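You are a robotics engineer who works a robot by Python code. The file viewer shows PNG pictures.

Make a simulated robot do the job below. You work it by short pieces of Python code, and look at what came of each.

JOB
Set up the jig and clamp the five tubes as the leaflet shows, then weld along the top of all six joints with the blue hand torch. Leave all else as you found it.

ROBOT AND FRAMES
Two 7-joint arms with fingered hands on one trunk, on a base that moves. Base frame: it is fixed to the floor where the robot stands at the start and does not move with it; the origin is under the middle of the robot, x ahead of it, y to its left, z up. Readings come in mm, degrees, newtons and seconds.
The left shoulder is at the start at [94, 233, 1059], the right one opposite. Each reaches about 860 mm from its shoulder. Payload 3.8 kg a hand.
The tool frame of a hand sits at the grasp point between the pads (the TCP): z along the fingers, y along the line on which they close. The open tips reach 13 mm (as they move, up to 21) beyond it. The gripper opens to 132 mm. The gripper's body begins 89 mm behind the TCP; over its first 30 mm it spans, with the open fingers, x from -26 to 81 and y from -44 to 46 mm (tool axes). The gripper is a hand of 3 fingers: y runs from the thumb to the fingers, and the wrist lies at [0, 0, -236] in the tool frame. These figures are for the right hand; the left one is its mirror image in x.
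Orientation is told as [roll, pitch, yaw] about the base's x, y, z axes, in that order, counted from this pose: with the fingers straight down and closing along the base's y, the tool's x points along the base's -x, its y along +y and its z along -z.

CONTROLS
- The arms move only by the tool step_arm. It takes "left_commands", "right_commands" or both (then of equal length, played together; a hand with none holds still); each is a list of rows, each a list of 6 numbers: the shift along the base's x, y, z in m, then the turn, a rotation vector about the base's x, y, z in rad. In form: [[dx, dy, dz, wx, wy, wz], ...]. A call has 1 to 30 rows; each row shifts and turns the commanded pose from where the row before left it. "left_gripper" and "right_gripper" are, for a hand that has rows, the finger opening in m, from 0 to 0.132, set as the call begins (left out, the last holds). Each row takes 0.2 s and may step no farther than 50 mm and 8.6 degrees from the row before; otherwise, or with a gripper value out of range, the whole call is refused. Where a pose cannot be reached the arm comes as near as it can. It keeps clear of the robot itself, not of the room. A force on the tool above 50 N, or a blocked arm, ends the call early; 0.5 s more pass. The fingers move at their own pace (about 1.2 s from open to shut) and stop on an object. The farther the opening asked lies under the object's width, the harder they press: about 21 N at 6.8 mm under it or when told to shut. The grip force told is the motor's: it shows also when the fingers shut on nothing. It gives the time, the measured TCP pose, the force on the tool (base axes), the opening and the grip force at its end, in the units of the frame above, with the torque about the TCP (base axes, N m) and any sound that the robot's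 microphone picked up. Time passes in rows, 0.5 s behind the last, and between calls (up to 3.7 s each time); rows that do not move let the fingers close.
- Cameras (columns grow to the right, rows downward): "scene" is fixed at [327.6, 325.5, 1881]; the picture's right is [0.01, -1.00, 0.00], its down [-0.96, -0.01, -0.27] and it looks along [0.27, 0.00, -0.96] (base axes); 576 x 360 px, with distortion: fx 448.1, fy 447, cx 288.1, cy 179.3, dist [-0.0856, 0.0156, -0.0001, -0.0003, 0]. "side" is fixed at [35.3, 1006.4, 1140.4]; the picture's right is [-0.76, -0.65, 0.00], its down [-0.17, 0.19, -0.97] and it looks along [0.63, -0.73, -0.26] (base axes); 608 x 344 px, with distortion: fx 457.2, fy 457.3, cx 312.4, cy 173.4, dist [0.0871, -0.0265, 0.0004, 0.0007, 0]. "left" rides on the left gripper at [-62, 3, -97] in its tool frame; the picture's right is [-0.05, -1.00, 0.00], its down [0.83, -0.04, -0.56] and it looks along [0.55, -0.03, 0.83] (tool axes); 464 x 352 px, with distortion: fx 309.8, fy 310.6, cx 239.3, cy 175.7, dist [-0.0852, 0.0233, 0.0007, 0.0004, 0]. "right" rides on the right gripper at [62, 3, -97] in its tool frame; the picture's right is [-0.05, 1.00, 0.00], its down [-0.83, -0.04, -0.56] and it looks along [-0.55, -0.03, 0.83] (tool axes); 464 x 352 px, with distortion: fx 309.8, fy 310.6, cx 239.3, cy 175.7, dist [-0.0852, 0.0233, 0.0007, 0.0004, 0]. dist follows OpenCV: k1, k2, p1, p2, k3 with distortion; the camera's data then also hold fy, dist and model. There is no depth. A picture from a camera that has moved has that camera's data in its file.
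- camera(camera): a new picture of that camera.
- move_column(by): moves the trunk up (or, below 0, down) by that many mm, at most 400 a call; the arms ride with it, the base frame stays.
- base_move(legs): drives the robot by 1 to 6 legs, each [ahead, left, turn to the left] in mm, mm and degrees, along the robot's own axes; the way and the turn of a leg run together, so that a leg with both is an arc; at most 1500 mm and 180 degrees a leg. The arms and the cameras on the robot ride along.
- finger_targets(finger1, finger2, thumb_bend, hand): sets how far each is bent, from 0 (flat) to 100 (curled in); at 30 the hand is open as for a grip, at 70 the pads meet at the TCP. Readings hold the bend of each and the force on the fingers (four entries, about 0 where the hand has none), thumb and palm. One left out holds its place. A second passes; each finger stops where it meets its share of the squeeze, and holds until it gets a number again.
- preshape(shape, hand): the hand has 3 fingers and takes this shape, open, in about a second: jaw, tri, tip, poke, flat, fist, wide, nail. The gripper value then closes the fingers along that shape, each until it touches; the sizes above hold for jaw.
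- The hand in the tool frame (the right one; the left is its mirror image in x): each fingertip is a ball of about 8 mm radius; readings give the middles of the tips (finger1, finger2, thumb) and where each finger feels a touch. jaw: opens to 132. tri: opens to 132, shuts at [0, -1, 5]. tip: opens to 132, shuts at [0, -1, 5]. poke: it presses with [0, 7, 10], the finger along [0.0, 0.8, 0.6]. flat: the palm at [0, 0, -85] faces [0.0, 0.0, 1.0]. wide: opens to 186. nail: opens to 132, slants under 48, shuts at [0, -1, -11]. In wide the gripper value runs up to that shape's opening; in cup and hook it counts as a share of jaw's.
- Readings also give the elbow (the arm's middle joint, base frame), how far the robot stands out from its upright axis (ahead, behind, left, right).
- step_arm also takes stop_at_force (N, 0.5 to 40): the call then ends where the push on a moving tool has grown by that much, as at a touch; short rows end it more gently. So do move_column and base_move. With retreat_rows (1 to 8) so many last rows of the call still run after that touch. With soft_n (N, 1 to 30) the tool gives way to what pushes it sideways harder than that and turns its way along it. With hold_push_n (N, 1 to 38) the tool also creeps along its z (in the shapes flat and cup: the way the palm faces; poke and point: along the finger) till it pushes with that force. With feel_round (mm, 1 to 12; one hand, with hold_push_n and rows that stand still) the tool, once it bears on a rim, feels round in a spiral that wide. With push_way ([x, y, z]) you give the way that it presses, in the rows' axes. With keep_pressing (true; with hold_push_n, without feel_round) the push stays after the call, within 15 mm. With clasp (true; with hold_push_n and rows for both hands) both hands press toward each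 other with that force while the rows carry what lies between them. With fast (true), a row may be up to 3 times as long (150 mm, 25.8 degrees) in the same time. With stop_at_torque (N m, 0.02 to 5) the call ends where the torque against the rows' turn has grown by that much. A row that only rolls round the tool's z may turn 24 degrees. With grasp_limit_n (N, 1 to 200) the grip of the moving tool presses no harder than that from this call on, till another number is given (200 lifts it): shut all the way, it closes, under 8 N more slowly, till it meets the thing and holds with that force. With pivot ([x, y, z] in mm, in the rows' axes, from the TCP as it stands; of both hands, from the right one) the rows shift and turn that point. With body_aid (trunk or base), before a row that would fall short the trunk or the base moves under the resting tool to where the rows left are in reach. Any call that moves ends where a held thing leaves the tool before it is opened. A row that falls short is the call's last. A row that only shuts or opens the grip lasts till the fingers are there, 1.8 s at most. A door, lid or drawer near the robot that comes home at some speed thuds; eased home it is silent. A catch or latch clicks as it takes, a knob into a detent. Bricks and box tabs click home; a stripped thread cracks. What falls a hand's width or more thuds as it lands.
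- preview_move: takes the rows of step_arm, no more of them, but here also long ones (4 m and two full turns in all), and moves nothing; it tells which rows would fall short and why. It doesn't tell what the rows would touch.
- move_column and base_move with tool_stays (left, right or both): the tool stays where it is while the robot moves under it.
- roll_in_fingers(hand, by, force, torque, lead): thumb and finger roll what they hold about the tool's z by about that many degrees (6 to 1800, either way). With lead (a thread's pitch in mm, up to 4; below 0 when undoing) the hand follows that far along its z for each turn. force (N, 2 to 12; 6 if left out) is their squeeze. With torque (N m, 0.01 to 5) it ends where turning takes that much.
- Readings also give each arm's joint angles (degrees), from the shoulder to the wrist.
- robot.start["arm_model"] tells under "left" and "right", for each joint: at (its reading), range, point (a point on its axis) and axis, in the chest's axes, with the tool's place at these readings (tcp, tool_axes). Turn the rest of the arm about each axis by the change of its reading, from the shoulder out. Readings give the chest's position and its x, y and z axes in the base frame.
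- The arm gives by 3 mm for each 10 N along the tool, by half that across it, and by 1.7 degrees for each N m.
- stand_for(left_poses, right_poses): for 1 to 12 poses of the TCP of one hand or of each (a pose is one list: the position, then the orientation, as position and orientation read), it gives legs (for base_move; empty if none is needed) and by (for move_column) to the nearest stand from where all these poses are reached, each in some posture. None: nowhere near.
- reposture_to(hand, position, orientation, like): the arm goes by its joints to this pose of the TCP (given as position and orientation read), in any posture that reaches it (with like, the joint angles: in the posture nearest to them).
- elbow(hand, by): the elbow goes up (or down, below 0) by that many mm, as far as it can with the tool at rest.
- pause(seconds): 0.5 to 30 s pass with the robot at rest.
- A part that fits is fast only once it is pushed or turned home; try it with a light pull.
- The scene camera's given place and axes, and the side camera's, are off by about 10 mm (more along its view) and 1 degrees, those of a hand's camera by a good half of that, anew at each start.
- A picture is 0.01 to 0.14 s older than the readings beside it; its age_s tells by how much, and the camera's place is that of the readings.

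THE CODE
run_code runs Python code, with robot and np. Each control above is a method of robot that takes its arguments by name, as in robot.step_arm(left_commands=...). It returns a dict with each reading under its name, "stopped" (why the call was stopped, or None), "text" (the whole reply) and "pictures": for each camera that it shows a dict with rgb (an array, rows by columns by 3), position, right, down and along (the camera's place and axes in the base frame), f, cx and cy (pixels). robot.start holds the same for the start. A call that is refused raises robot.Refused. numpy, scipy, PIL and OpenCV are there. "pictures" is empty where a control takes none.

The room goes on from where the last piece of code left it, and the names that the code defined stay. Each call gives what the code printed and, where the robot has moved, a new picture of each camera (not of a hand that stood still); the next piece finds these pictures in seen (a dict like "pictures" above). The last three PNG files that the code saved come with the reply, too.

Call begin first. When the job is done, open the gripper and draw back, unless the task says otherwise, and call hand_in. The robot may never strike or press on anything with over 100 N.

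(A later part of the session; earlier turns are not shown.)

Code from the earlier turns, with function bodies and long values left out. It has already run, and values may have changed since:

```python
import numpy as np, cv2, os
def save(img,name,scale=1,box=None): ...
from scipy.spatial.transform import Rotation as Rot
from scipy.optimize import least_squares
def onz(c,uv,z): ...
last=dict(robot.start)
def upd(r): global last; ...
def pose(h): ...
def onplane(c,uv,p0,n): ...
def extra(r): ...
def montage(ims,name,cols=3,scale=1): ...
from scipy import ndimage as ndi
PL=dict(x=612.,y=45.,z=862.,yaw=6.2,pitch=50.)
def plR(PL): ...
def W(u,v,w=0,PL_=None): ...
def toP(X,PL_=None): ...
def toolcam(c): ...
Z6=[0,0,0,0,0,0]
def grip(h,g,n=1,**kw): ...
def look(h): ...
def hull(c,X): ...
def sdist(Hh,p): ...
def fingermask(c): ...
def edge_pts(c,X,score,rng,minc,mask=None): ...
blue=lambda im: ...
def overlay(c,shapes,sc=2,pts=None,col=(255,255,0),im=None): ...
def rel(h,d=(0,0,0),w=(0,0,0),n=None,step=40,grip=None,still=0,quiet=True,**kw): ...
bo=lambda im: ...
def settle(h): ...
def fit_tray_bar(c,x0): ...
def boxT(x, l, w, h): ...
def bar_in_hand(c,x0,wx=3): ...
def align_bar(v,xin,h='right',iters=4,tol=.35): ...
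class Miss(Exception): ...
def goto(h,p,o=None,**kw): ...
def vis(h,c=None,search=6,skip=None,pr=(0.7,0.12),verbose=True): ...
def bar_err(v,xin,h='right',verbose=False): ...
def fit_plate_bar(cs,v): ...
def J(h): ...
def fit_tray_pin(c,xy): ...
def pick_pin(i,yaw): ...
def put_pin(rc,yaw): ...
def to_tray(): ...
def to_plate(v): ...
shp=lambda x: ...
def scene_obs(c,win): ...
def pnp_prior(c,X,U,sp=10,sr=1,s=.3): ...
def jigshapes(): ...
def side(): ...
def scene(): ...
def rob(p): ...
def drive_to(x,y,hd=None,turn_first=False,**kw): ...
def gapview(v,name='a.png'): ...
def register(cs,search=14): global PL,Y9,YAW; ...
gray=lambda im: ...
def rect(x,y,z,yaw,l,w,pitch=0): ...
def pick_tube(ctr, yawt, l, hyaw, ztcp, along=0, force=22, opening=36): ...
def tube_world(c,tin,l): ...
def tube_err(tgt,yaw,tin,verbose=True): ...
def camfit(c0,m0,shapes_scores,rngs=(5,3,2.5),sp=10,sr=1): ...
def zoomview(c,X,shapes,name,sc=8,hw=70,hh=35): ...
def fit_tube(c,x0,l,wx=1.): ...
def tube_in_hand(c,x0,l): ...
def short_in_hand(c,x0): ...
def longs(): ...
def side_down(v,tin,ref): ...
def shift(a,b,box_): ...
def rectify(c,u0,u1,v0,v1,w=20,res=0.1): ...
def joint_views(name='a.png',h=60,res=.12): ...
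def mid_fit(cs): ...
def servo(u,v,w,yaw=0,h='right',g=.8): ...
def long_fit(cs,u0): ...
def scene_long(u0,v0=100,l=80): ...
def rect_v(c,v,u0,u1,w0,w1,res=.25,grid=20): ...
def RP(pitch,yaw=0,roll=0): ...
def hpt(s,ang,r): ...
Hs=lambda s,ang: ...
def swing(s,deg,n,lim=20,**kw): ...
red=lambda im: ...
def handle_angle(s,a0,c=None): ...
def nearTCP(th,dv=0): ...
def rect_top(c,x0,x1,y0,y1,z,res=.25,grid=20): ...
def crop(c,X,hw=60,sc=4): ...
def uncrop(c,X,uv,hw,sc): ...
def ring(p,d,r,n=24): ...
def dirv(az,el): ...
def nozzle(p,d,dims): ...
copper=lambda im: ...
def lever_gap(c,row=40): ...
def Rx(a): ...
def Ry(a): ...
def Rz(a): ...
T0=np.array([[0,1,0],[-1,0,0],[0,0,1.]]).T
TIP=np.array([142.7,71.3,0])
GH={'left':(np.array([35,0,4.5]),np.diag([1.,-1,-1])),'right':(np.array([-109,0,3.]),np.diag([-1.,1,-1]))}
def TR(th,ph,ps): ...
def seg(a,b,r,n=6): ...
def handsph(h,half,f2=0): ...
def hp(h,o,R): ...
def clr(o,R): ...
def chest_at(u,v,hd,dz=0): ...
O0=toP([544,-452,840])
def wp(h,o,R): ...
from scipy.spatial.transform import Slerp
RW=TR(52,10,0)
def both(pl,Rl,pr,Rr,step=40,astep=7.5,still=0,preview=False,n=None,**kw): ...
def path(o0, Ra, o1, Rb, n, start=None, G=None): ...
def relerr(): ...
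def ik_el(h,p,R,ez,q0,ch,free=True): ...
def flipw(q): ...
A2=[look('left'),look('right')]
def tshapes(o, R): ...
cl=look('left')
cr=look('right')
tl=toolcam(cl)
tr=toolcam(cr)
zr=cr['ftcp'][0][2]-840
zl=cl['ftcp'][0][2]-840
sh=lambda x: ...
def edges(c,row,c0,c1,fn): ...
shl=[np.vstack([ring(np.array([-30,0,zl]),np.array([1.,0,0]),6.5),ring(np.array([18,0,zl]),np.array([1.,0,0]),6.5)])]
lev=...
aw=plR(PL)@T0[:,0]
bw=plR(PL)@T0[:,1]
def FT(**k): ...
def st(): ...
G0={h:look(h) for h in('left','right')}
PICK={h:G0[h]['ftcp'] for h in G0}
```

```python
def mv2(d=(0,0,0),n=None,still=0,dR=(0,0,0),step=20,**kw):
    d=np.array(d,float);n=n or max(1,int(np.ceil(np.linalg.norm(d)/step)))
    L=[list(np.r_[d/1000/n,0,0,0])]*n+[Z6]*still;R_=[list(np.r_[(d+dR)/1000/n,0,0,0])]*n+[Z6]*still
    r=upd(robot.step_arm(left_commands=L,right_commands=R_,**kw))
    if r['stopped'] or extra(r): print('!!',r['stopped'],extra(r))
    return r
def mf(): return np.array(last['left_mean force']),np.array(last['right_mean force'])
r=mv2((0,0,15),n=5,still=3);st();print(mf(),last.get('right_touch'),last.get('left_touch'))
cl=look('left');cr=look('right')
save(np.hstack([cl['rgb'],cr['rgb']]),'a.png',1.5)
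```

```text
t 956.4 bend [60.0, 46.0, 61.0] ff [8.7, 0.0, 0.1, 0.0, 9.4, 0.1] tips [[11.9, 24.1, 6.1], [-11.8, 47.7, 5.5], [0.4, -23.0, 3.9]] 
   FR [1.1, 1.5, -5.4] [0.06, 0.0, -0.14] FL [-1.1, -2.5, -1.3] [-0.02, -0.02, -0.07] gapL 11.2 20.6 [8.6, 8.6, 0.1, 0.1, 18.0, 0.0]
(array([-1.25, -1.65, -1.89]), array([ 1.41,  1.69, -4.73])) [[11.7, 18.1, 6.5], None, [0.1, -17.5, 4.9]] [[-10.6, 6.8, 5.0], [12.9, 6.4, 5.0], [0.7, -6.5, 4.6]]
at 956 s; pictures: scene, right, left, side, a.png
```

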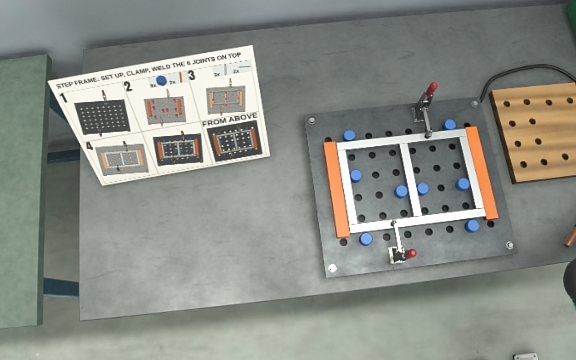

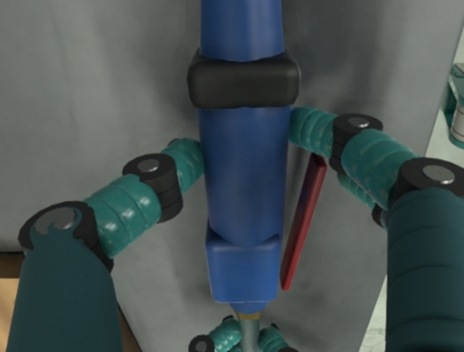

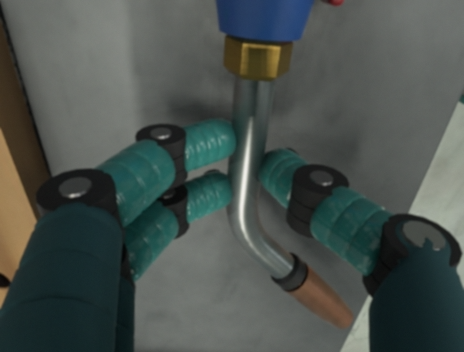

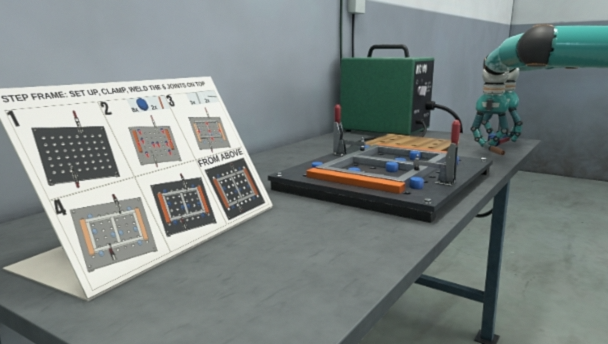

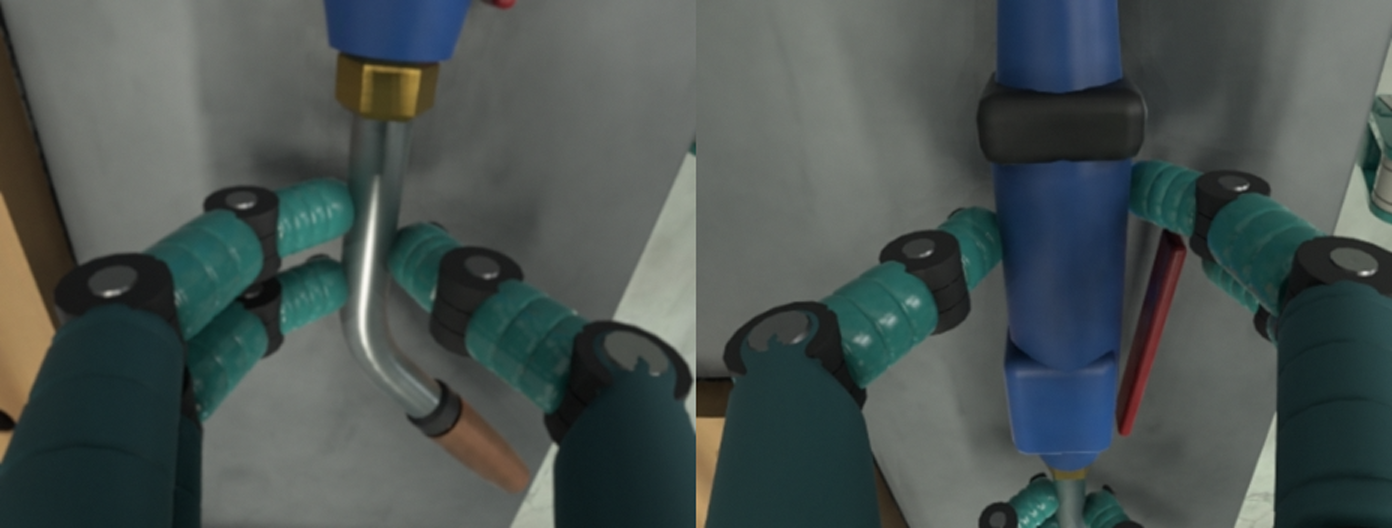

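```python
def chk(show=True):
    cl=look('left');cr=look('right')
    print('nozzle',np.round(shift(G0['left']['rgb'],cl['rgb'],(270,250,356,330)),2),'nut',np.round(shift(G0['left']['rgb'],cl['rgb'],(215,5,305,100)),2),'collar',np.round(shift(G0['right']['rgb'],cr['rgb'],(190,40,295,115)),2),'touchR',last.get('right_touch'),'touchL',last.get('left_touch'))
    if show: save(np.hstack([cl['rgb'],cr['rgb']]),'a.png',1.5)
    return cl,cr
chk(False)
upd(robot.pause(seconds=4));st();chk(False)
r=mv2((0,0,170),n=14,still=3);st();print(mf());chk();
```

```text
nozzle [-1.23 -0.36] nut [ 1.4 -0.5] collar [ 1.86 -0.34] touchR [[11.7, 18.1, 6.5], None, [0.1, -17.5, 4.9]] touchL [[-10.6, 6.8, 5.0], [12.9, 6.4, 5.0], [0.7, -6.5, 4.6]]
t 960.4 bend [60.0, 46.0, 61.0] ff [8.8, 0.1, 0.0, 0.1, 9.4, 0.0] tips [[11.9, 24.1, 6.1], [-11.8, 47.7, 5.5], [0.4, -23.0, 3.9]] 
   FR [0.4, 1.7, -4.9] [0.05, 0.02, -0.1] FL [-0.5, -2.2, -2.2] [-0.06, 0.01, -0.03] gapL 11.2 21.0 [8.5, 8.7, 0.0, 0.1, 17.9, 0.0]
nozzle [-1.29 -0.33] nut [ 1.41 -0.49] collar [ 1.65 -0.31] touchR [[12.0, 17.4, 6.0], None, [0.1, -16.4, 4.3]] touchL [[-10.7, 6.8, 4.8], [12.7, 7.1, 5.6], [0.2, -7.6, 5.5]]
t 963.9 bend [60.0, 46.0, 61.0] ff [7.6, 0.0, 0.0, 0.0, 8.1, 0.0] tips [[11.9, 24.1, 6.1], [-11.8, 47.7, 5.5], [0.4, -23.0, 3.9]] 
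   FR [0.1, 0.6, -7.5] [0.05, 0.01, -0.12] FL [-0.9, -0.5, -1.6] [-0.02, 0.0, -0.02] gapL 11.3 20.8 [8.9, 9.0, 0.0, 0.0, 18.7, 0.0]
(array([-0.69, -0.04, -0.66]), array([ 0.53,  0.21, -6.5 ]))
nozzle [-17.08  20.6 ] nut [ 2.8  -0.43] collar [ 4.63 -2.36] touchR [[12.3, 18.2, 7.3], None, [-0.5, -17.3, 5.3]] touchL [[-11.2, 6.3, 4.4], [12.6, 7.1, 4.5], [-0.2, -7.6, 5.1]]
at 964 s; pictures: scene, right, left, side, a.png
```

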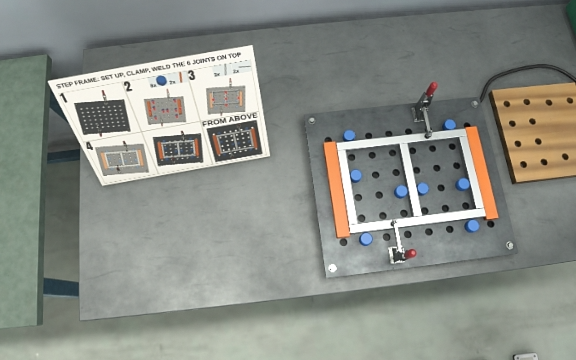

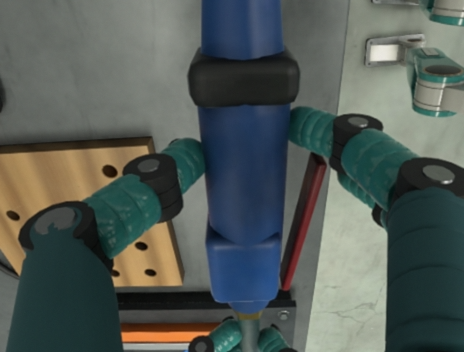

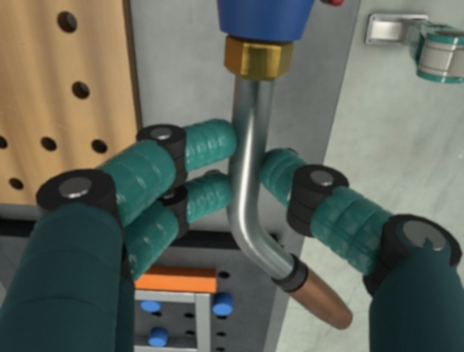

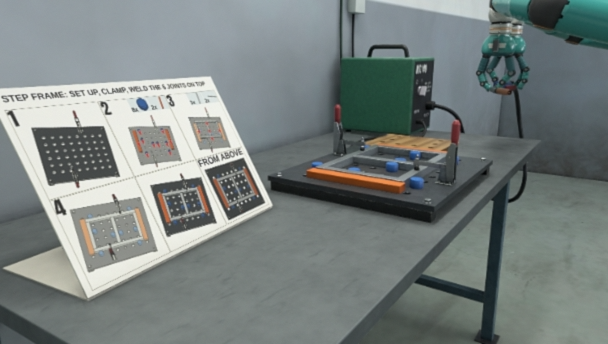

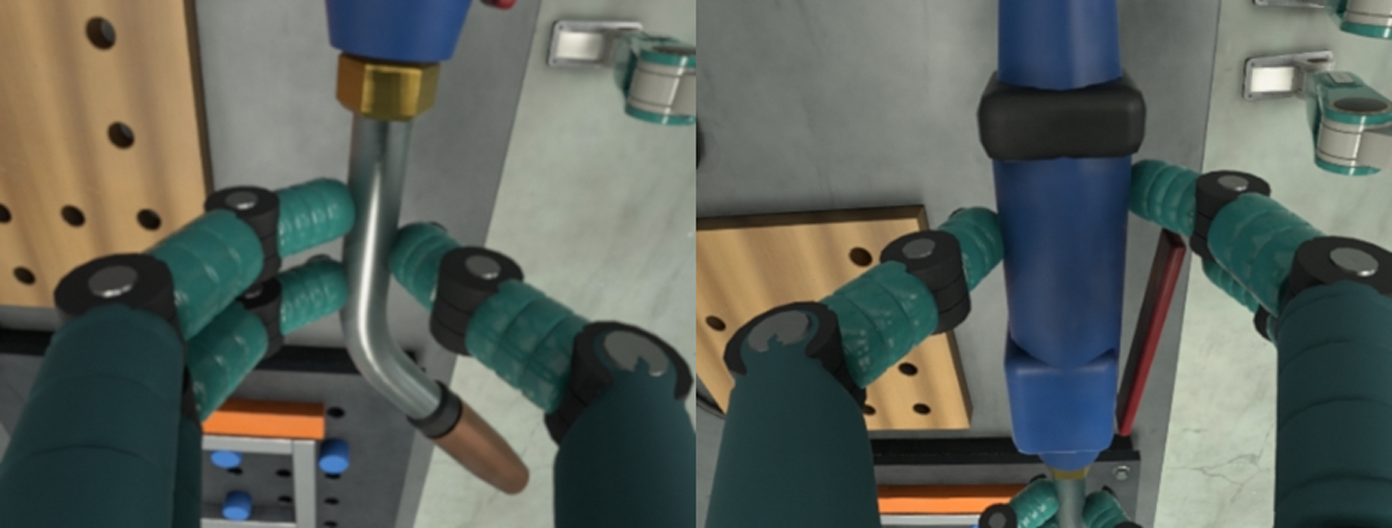

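```python
FT(finger1=63.5,thumb_bend=62.3)
# grip geometry from the pick
for h in GH:
    p,R=PICK[h];GH[h]=(T0.T@(toP(p)-O0),GH[h][1]);print(h,GH[h][0])
def tpose():
    # torch frame (plate coords) from both hands' readings
    (pl,Rl),(pr,Rr)=pose('left'),pose('right');pl,pr=toP(pl),toP(pr)
    R=Rot.from_matrix([plR(PL).T@Rl@GH['left'][1].T,plR(PL).T@Rr@GH['right'][1].T]).mean().as_matrix()
    return (pl+pr)/2-R@(GH['left'][0]+GH['right'][0])/2,R
def tmove(o1,R1,n=None,step=20,astep=4,still=3,**kw):
    o0,Ra=tpose()
    n=n or max(1,int(np.ceil(max(np.linalg.norm(o1-o0)/step,np.degrees(Rot.from_matrix(R1@Ra.T).magnitude())/astep))))
    rw=path(o0,Ra,np.array(o1,float),R1,n)
    r=upd(robot.step_arm(left_commands=rw['left']+[Z6]*still,right_commands=rw['right']+[Z6]*still,**kw))
    o_,R_=tpose();fl,fr=mf()
    print('o',o_,'tip',o_+R_@TIP,'rot err',np.degrees(Rot.from_matrix(R_@R1.T).as_rotvec()),'rel',relerr()[0],'FL',fl@plR(PL)@R_,'FR',fr@plR(PL)@R_,'sum',fl+fr,r['stopped'],extra(r),last['right_finger forces'],last['left_finger forces'])
    return r
print(tpose()[0])
sl=Slerp([0,1],Rot.from_matrix([T0,RW]));oa=tpose()[0];ob=np.array([-90,-480,215.])
for f in(.25,.5):
    r=tmove(oa+(ob-oa)*f,sl(f).as_matrix())
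    if r['stopped']:break
chk();
```

```text
t 965.2 bend [63.0, 46.0, 62.0] ff [0.0, 0.0, 0.0, 0.0, 0.0, 0.0] tips [[11.8, 19.8, 5.0], [-11.8, 47.7, 5.5], [0.5, -22.2, 4.4]] 
   FR [0.3, -0.4, 0.6] [0.01, -0.01, 0.0] FL [-0.6, 0.8, -0.2] [0.01, 0.01, -0.01] gapL 0.1 21.2 [0.0, 0.0, 0.1, 0.0, 0.0, 0.0]
left [34.83 -0.4   4.19]
right [-106.     -0.57    3.67]
[-136.53 -484.69  165.53]
o [-136.92 -484.55  165.15] tip [-208.31 -341.89  165.33] rot err [  8.9   18.86 -10.77] rel [ 0.2  0.6 -1. ] FL [-0.22  0.05 -0.12] FR [-0.05 -0.34 -1.4 ] sum [ 0.32 -0.23 -1.52] stopped in row 1 (left hand): the held thing left the tool; the commanded pose is now the measured one stopped in row 1 (left hand): the held thing left the tool; the commanded pose is now the measured one [0.1, 0.0, 0.0, 0.0, 0.1, 0.0] [0.0, 0.0, 0.0, 0.0, 0.0, 0.0]
Traceback (most recent call last):
  File "code137", line 24, in <module>
    chk();
    ~~~^^
  File "code136", line 5, in chk
    print('nozzle',np.round(shift(G0['left']['rgb'],cl['rgb'],(270,250,356,330)),2),'nut',np.round(shift(G0['left']['rgb'],cl['rgb'],(215,5,305,100)),2),'collar',np.round(shift(G0['right']['rgb'],cr['rgb'],(190,40,295,115)),2),'touchR',last.get('right_touch'),'touchL',last.get('left_touch'))
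                                                                                                   ~~~~~^^^^^^^^^^^^^^^^^^^^^^^^^^^^^^^^^^^^^^^^^^^^^
  File "code87", line 5, in shift
    return np.round(cv2.findTransformECC(A,B,np.eye(2,3,dtype=np.float32),cv2.MOTION_TRANSLATION)[1][:,2],2)
                    ~~~~~~~~~~~~~~~~~~~~^^^^^^^^^^^^^^^^^^^^^^^^^^^^^^^^^^^^^^^^^^^^^^^^^^^^^^^^^
cv2.error: OpenCV(4.12.0) /io/opencv/modules/video/src/ecc.cpp:589: error: (-7:Iterations do not converge) The algorithm stopped before its convergence. The correlation is going to be minimized. Images may be uncorrelated or non-overlapped in function 'findTransformECC'
at 966 s; pictures: scene, right, left, side
```

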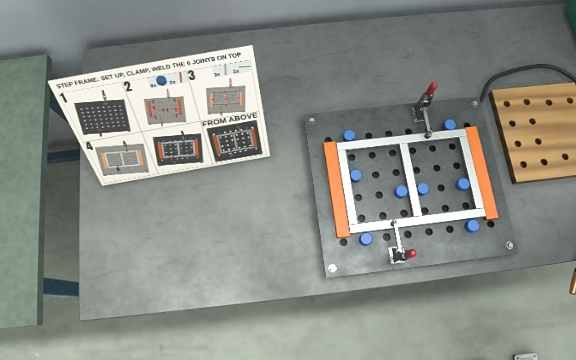

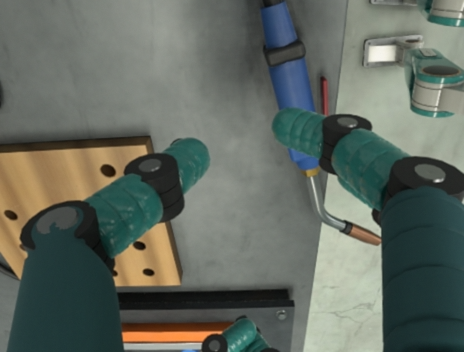

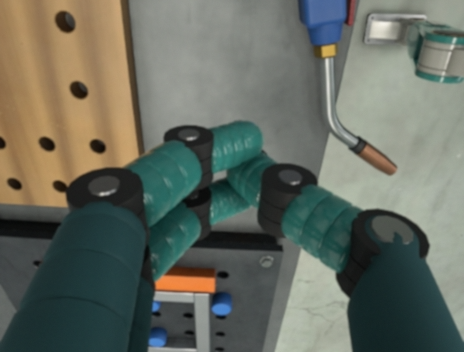

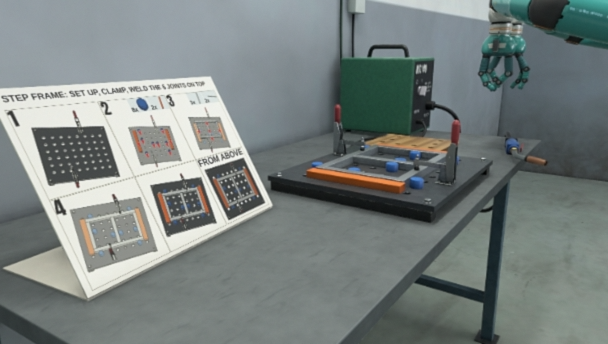

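```python
r=mv2((0,0,0),n=4,left_gripper=.132,right_gripper=.132)
B1=[look('left'),look('right')]
r=mv2(60*bw+[0,0,-40],still=2)
B2=[look('left'),look('right')]
montage([c['rgb'] for c in B1+B2],'a.png',2,1.5)
save(side()['rgb'],'b.png',4,(380,60,600,240))
```

```text
at 970 s; pictures: scene, right, left, side, a.png, b.png
```

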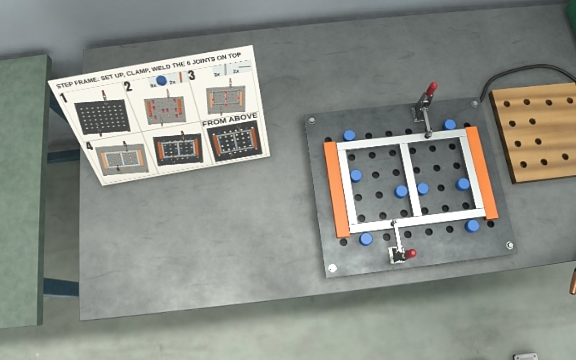

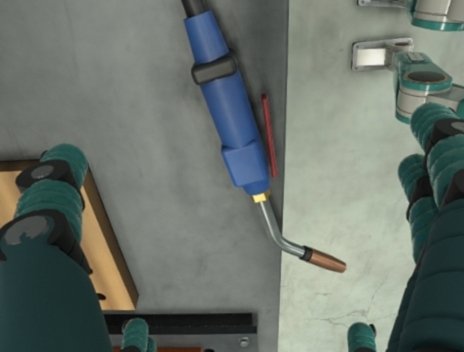

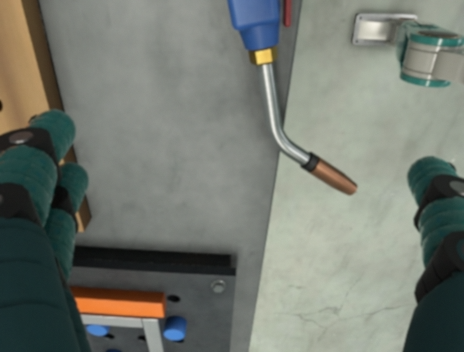

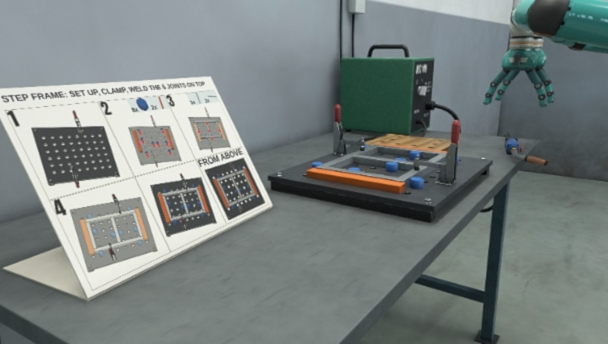

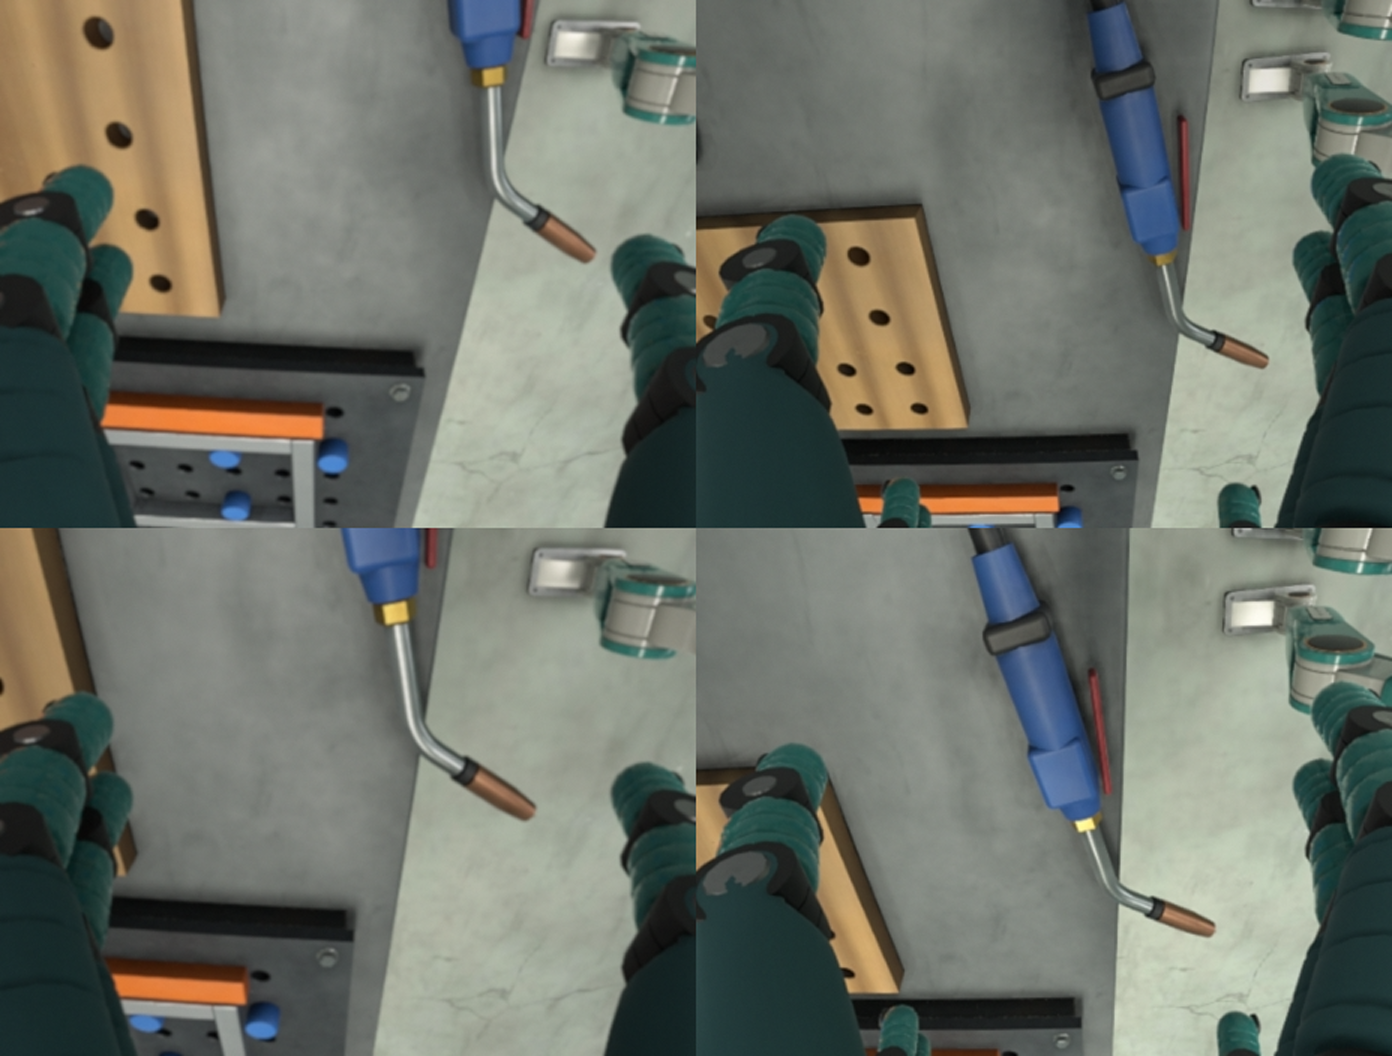

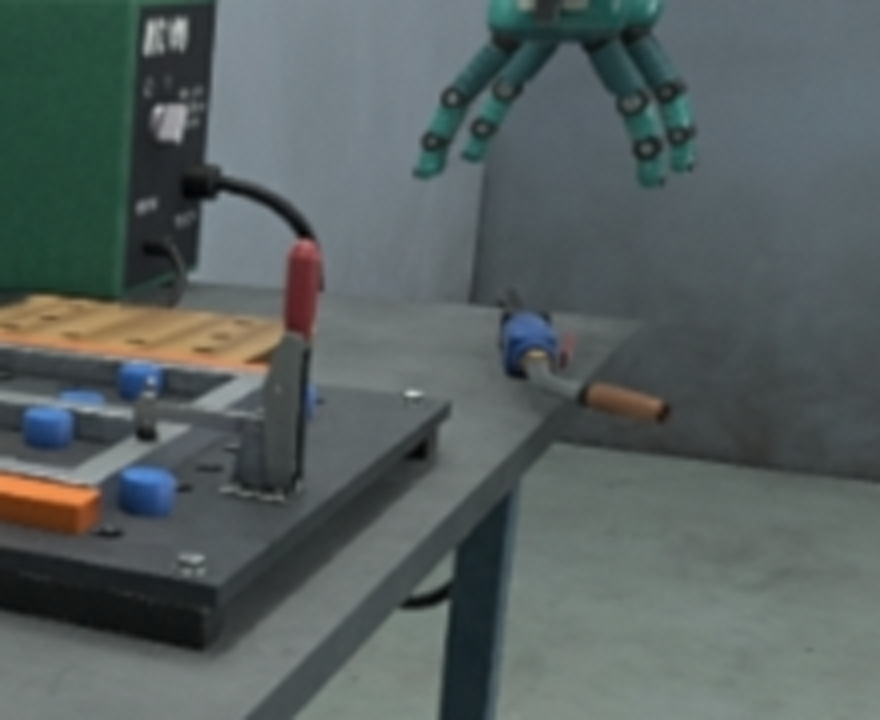

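```python
def tfit(cs,o,R,prior=None):
    def mk(x): return o+x[:3],Rot.from_rotvec(np.radians(x[3:])).as_matrix()@R
    x=np.zeros(6);mks=[fingermask(c) if 'hand' in c else None for c in cs]
    S=[(copper(c['rgb'].astype(float)),blue(c['rgb'].astype(float))) for c in cs]
    def shp(x):
        oo,RR=mk(x);s=tshapes(oo,RR);Rw=plR(PL)@RR;f=lambda p:W(*oo)+Rw@np.array(p,float)
        return s[0],s[2]
    for rng in(8,4,2.5):
        E=[]
        for c,s,m in zip(cs,S,mks):
            a,b=shp(x);E.append((edge_pts(c,a,s[0],rng,4,m),edge_pts(c,b,s[1],rng,5,m)))
        def f(x):
            sh=shp(x);out=[sdist(hull(c,X),e)*c['f'] for c,Ec in zip(cs,E) for X,e in zip(sh,Ec) if len(e)]
            if prior: out.append(prior(x))
            return np.concatenate(out)
        s=least_squares(f,x,loss='cauchy',f_scale=.5,max_nfev=25);x=s.x
    return (*mk(x),x,np.median(np.abs(s.fun)),len(s.fun))
n0=toP(onz(B2[0],(263.5,63),840));n1=toP(onz(B2[0],(354,190),840));n2=toP(onz(B2[1],(214,70),858));print(n0,n1,n2)
yw=np.degrees(np.arctan2(*(n0-n2)[1::-1]))-90;print(yw)
o1_,R1_,x,e,n=tfit(B1+B2,n0,Rz(yw)@T0);print(o1_,x,e,n,np.degrees(Rot.from_matrix(R1_@T0.T).as_rotvec()))
montage([overlay(c,tshapes(o1_,R1_),2) for c in B1+B2],'a.png',2,.75)
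```

```text
[-211.85 -455.88  -17.76] [-313.26 -340.3   -17.76] [-177.78 -592.07    0.24]
14.046016486816015
[-212.63 -452.81  -25.12] [-0.77  3.07 -7.35 -0.26  1.29  1.22] 0.3713680889597893 271 [-0.1   1.32 15.26]
at 970 s; pictures: a.png
```

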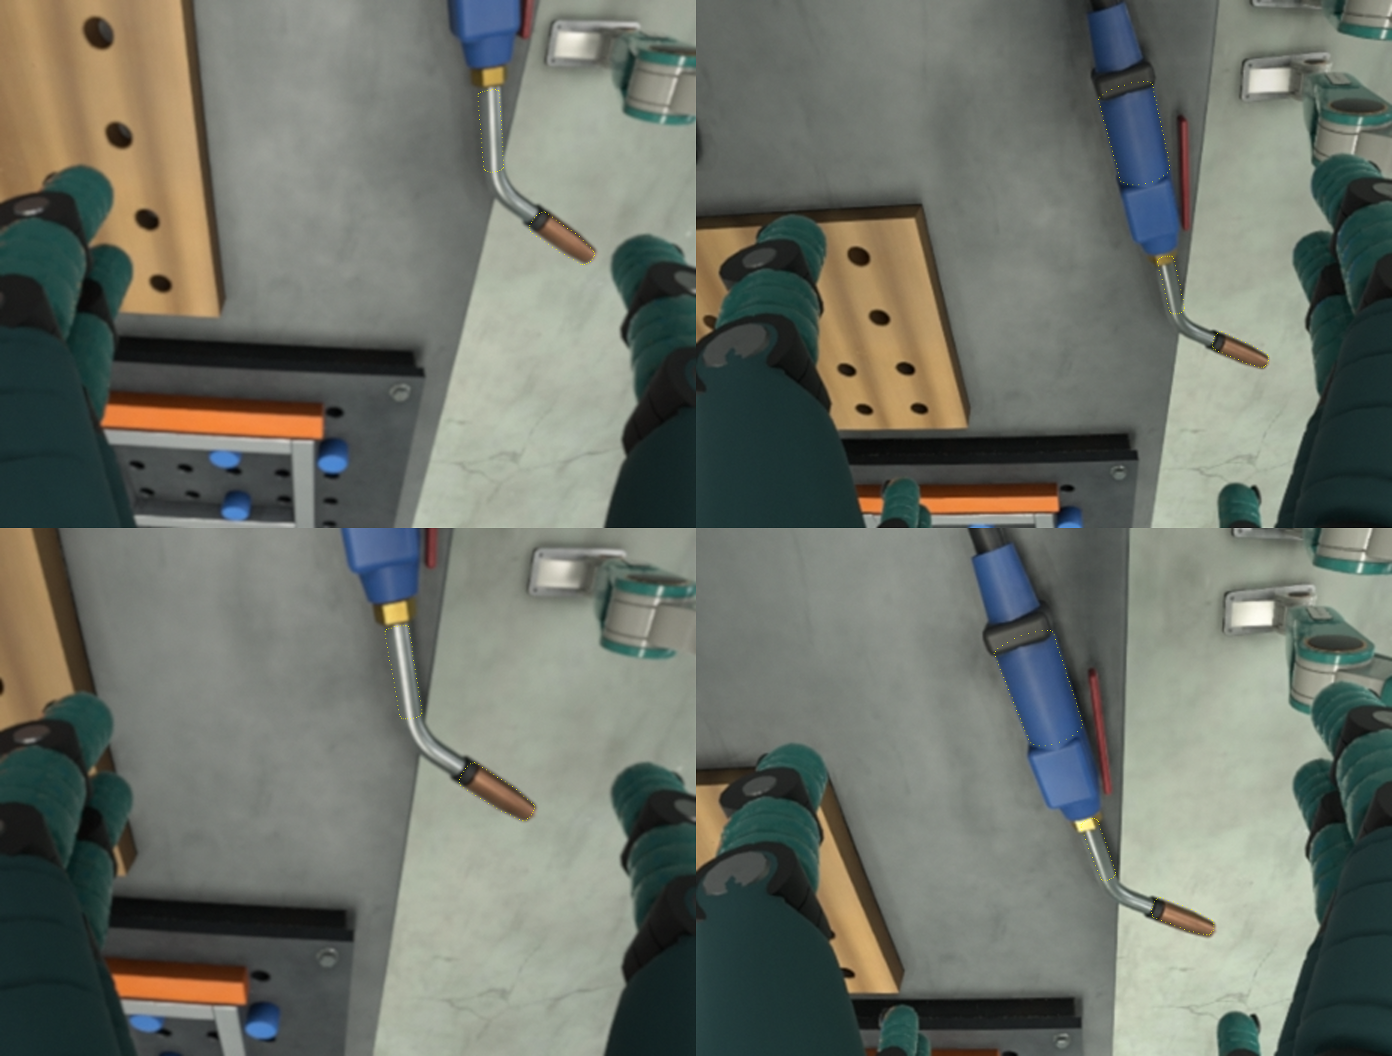

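```python
o1_,R1_,x,e,n=tfit(B1+B2,n0,Rz(yw)@T0,prior=lambda x:np.r_[x[2]*20,x[3]*50,x[4]*50]);print(o1_,x,e,n,np.degrees(Rot.from_matrix(R1_@T0.T).as_rotvec()))
GH={'left':(np.array([35,0,4.5]),np.diag([1.,-1,-1])),'right':(np.array([-109,0,3.]),np.diag([-1.,1,-1]))}
o=o1_+[0,0,65]
both(*wp('left',o,R1_),*wp('right',o,R1_),still=2,left_gripper=.06,right_gripper=.095)
B3=[look('left'),look('right')]
for nm,cs,oo,RR in(('old',A2,O0,T0),('new',B3,o1_,R1_)):
    a=tfit(cs,oo,RR);print(nm,'free',a[2:])
    a=tfit(cs,oo,RR,prior=lambda x:np.r_[x[2]*20,x[3]*50,x[4]*50]);print(nm,'flat',a[2:])
montage([overlay(c,tshapes(o1_,R1_),2) for c in B3]+[overlay(c,tshapes(O0,T0),2) for c in A2],'a.png',2,.75)
```

```text
[-210.52 -456.21  -17.77] [ 1.33 -0.33 -0.    0.    0.    0.63] 0.944949630245939 261 [ 0.    0.   14.68]
err [2.3 1.9] None 
old free (array([ 0.74, -5.91, -0.68,  0.93,  1.96, -0.5 ]), np.float64(0.23045032992943407), 182)
old flat (array([ 0.07, -2.88, -0.  ,  0.  ,  0.  , -0.14]), np.float64(0.47679809058476524), 192)
new free (array([-1.08,  1.64, -3.9 , -1.87,  2.5 ,  0.07]), np.float64(0.3405599341251666), 182)
new flat (array([ 0.18, -2.66, -0.01,  0.  ,  0.  ,  0.01]), np.float64(0.3868103681275833), 168)
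at 972 s; pictures: scene, right, left, side, a.png
```

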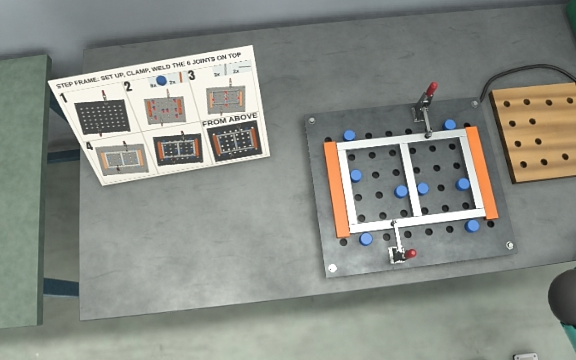

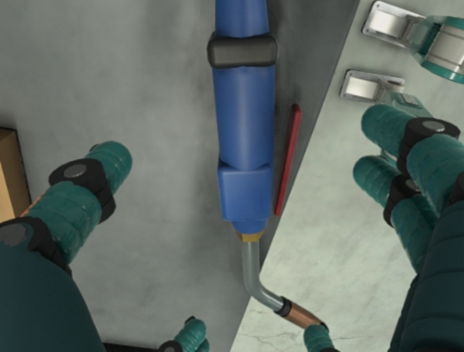

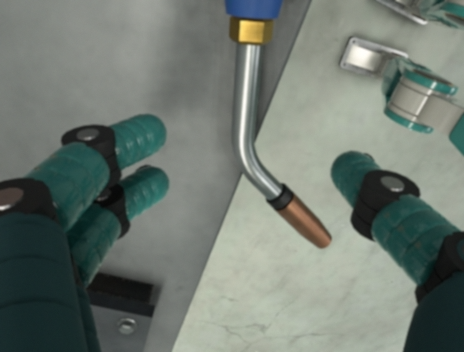

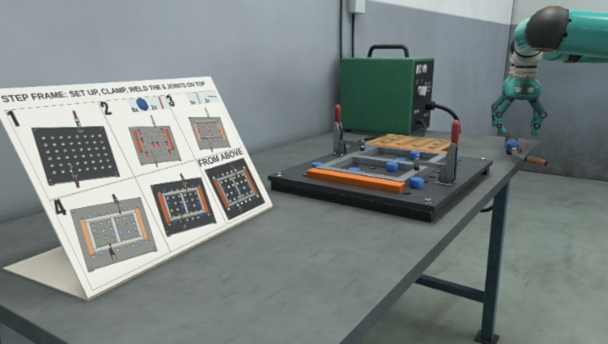

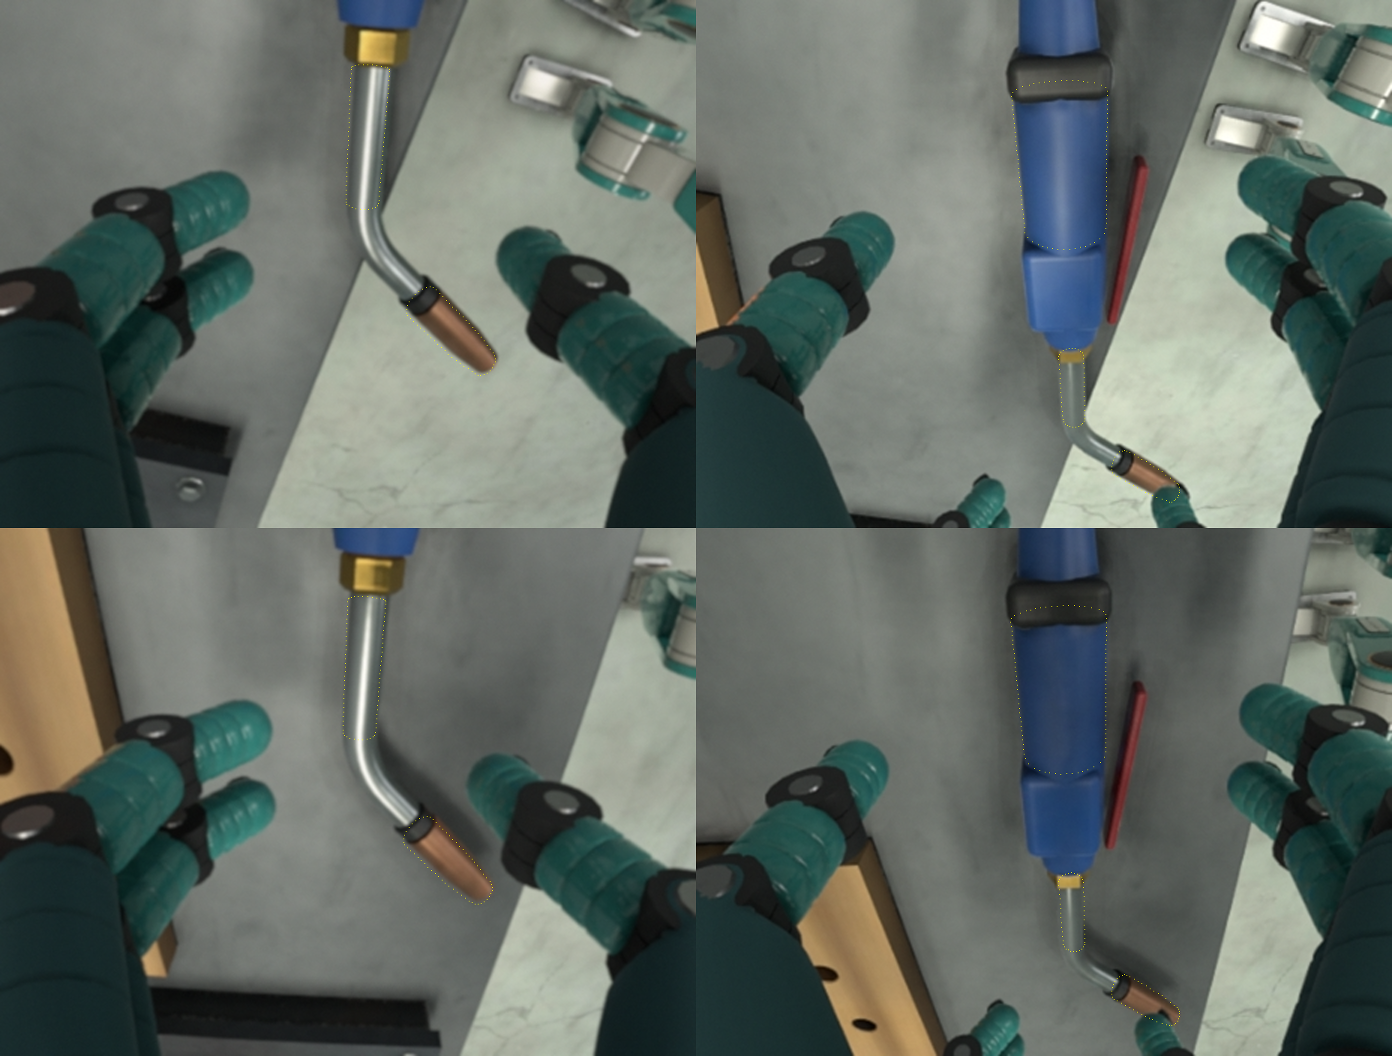

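```python
O1,R1=o1_,R1_
GH={'left':(np.array([34.8,-0.4,1.3]),np.diag([1.,-1,-1])),'right':(np.array([-106,-0.3,-3.]),np.diag([-1.,1,-1]))}
o=O1+[0,0,10]
both(*wp('left',o,R1),*wp('right',o,R1),step=15,still=1)
both(*wp('left',O1,R1),*wp('right',O1,R1),step=3,still=2,stop_at_force=5)
FT(finger1=56,finger2=46,thumb_bend=56)
r=grip('left',20,n=3);st()
cl=look('left');cr=look('right');tl=toolcam(cl);tr=toolcam(cr)
print(cl['ftcp'][0],cr['ftcp'][0])
def meas():
    zr=cr['ftcp'][0][2]-840; zl=cl['ftcp'][0][2]-840
    for row in(20,125,160,220):
        e=[edges(cr,row,186,225,blue),edges(cr,row,270,292,blue)]
        X=[onplane(tr,np.array([k,row]),np.array([0,0,zr]),np.array([0,0,1.])) for k in e];print('R',row,np.round(e,1),np.mean(X,0),round(X[1][1]-X[0][1],1))
    shl=[np.vstack([ring(np.array([-30,0,zl]),np.array([1.,0,0]),6.5),ring(np.array([18,0,zl]),np.array([1.,0,0]),6.5)])]
    shr=[np.vstack([ring(np.array([-30,0,zr]),np.array([1.,0,0]),17.5),ring(np.array([22,0,zr]),np.array([1.,0,0]),17.5)])]
    lev=np.array([[-3.5,y,zr+z] for y in(29,32.5) for z in(-7.2,7.2)]+[[-85,y,zr+z] for y in(18,21.7) for z in(-7.2,7.2)])
    montage([overlay(tl,shl,3)[150:900,400:1100],overlay(tr,shr+[lev],3)[200:950,450:1150]],'a.png',2)
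meas()
```

```text
err [1.9 1. ] None 
err [0.8 1.7] None 
t 975.5 bend [56.0, 46.0, 56.0] ff [0.1, 0.0, 0.1, 0.0, 0.1, 0.0] tips [[11.8, 30.8, 4.4], [-12.4, 48.5, 5.4], [0.1, -32.2, 4.3]] 
   FR [-0.8, -0.5, 0.2] [0.01, 0.0, 0.03] FL [1.2, -0.1, -0.5] [0.01, -0.02, 0.02] gapL 59.6 0.1 [0.0, 0.0, 0.0, 0.0, 0.0, 0.1]
t 977.1 bend [56.0, 46.0, 56.0] ff [0.0, 0.1, 0.1, 0.1, 0.1, 0.1] tips [[11.8, 30.8, 4.4], [-12.4, 48.5, 5.4], [0.1, -32.2, 4.3]] 
   FR [-0.6, -0.2, -0.2] [0.01, -0.01, 0.0] FL [0.4, -0.7, -0.5] [-0.02, -0.03, 0.0] gapL 19.5 0.0 [0.0, 0.1, 0.0, 0.0, 0.0, 0.0]
[ 455.1  -399.18  841.14] [ 507.27 -530.79  838.19]
R 20 [198.8 283.8] [51.06  1.88 -1.81] 26.2
R 125 [196.6 292.5] [15.68  1.41 -1.81] 35.1
R 160 [200.8 289.2] [ 0.75  1.   -1.81] 34.6
R 220 [208.1 285.5] [-30.63   0.55  -1.81] 34.7
at 977 s; pictures: scene, right, left, side, a.png
```

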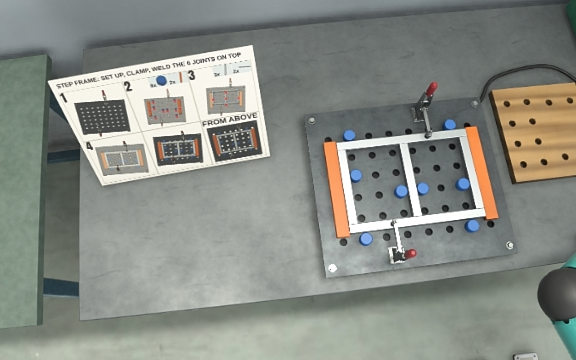

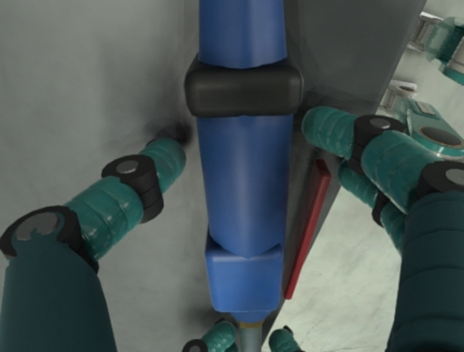

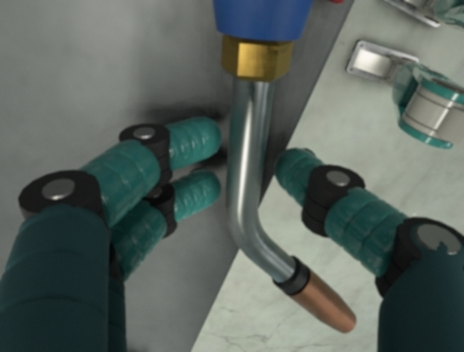

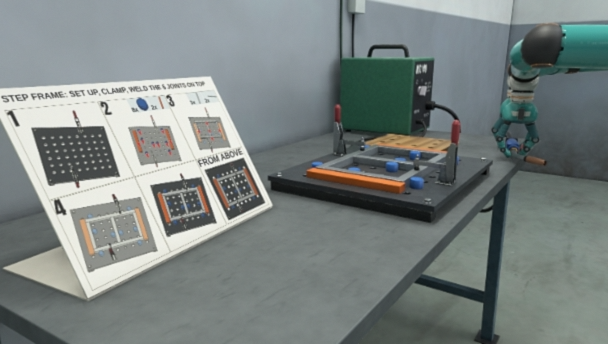

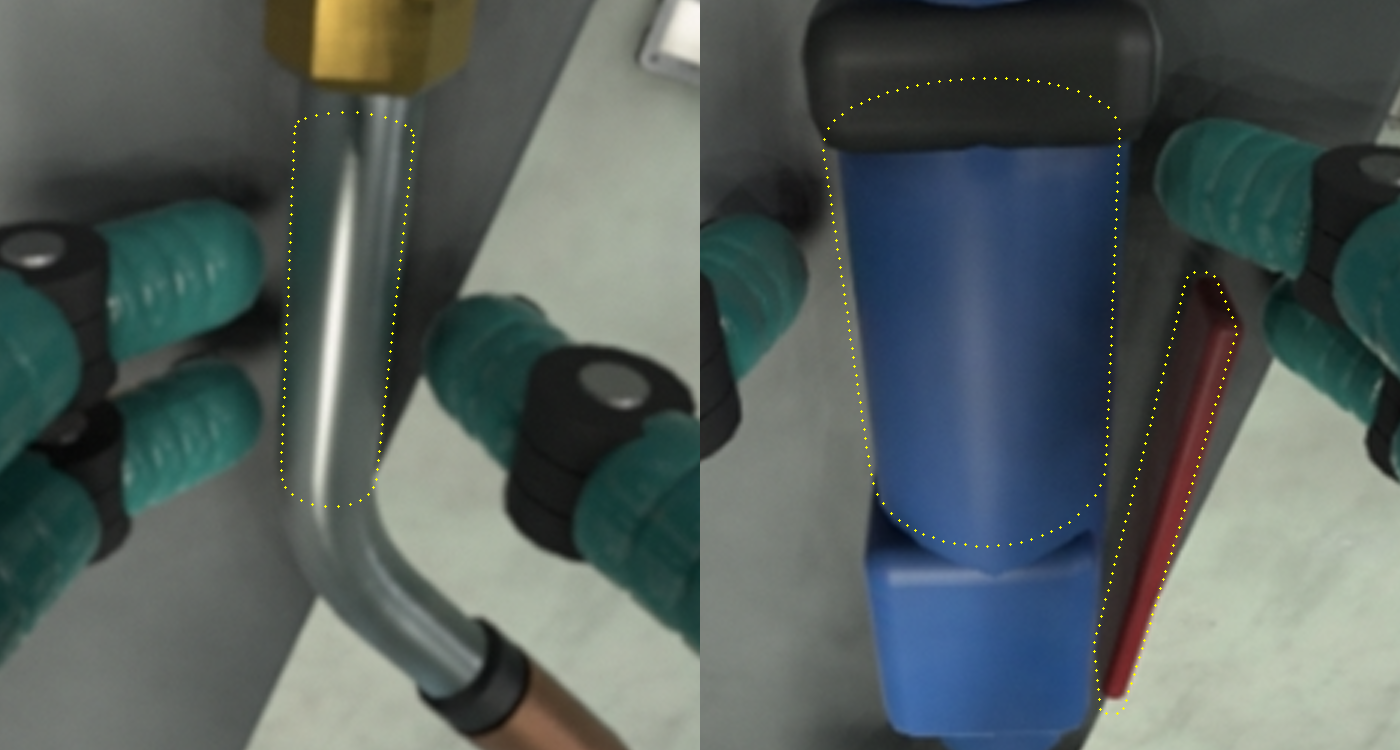

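```python
a1=plR(PL)@R1[:,0];b1=plR(PL)@R1[:,1]
rel('right',1.2*b1+[0,0,-1.5],still=2)
print(pose('right')[0])
r=grip('left',0,n=4);st();print(last.get('left_touch'))
FT(finger1=60,thumb_bend=60)
FT(finger1=66,thumb_bend=63);print(last.get('right_touch'))
FT(thumb_bend=64.5);print(last.get('right_touch'))
cl=look('left');cr=look('right');tl=toolcam(cl);tr=toolcam(cr);meas()
```

```text
[ 507.  -530.9  836.7]
t 979.8 bend [56.0, 46.0, 56.0] ff [0.0, 0.0, 0.0, 0.1, 0.0, 0.0] tips [[11.8, 30.8, 4.4], [-12.4, 48.5, 5.4], [0.1, -32.2, 4.3]] 
   FR [0.9, -0.5, 0.0] [0.01, 0.01, 0.01] FL [1.0, 0.2, -0.4] [0.01, -0.04, 0.0] gapL 9.6 21.5 [9.3, 9.6, 0.1, 0.1, 19.2, 0.1]
[[-11.8, 7.6, 3.9], [11.3, 7.5, 4.3], [0.7, -7.1, 3.1]]
t 980.7 bend [60.0, 46.0, 61.0] ff [0.2, 0.0, 0.0, 0.0, 0.1, 0.0] tips [[11.6, 24.6, 4.8], [-12.4, 48.5, 5.4], [0.0, -25.6, 4.0]] 
   FR [-0.6, -0.7, -0.3] [-0.02, -0.01, -0.02] FL [0.1, 0.7, 0.0] [0.0, -0.04, 0.0] gapL 9.6 20.9 [9.4, 9.6, 0.0, 0.0, 19.2, 0.0]
t 981.7 bend [61.0, 46.0, 63.0] ff [13.5, 0.0, 0.0, 0.1, 10.9, 0.1] tips [[12.4, 21.9, 6.9], [-12.4, 48.5, 5.4], [0.5, -21.9, 3.8]] 
   FR [1.6, 2.0, 0.4] [-0.05, 0.08, -0.09] FL [-1.4, -0.2, 0.1] [0.02, -0.03, 0.02] gapL 9.6 20.7 [9.4, 9.3, 0.1, 0.0, 19.8, 0.0]
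[[12.2, 19.6, 9.4], None, [0.7, -14.5, 3.6]]
t 983.0 bend [61.0, 46.0, 62.0] ff [8.8, 0.0, 0.0, 0.0, 4.9, 0.1] tips [[12.4, 21.9, 6.9], [-12.4, 48.5, 5.4], [0.1, -23.3, 5.6]] 
   FR [-0.7, -0.4, 1.6] [-0.09, 0.05, -0.09] FL [-0.1, -0.4, -0.1] [-0.02, -0.02, 0.01] gapL 9.5 20.5 [10.0, 9.6, 0.0, 0.0, 20.2, 0.0]
[[11.5, 19.1, 10.5], None, [-0.3, -15.7, 3.6]]
R 20 [195.7 282.4] [51.34  1.23 -3.85] 26.1
R 125 [193.1 290.8] [16.66  0.5  -3.85] 35.1
R 160 [197.8 287.8] [ 2.01  0.17 -3.85] 34.6
R 220 [205.5 284.1] [-28.75  -0.29  -3.85] 34.6
at 983 s; pictures: scene, right, left, side, a.png
```

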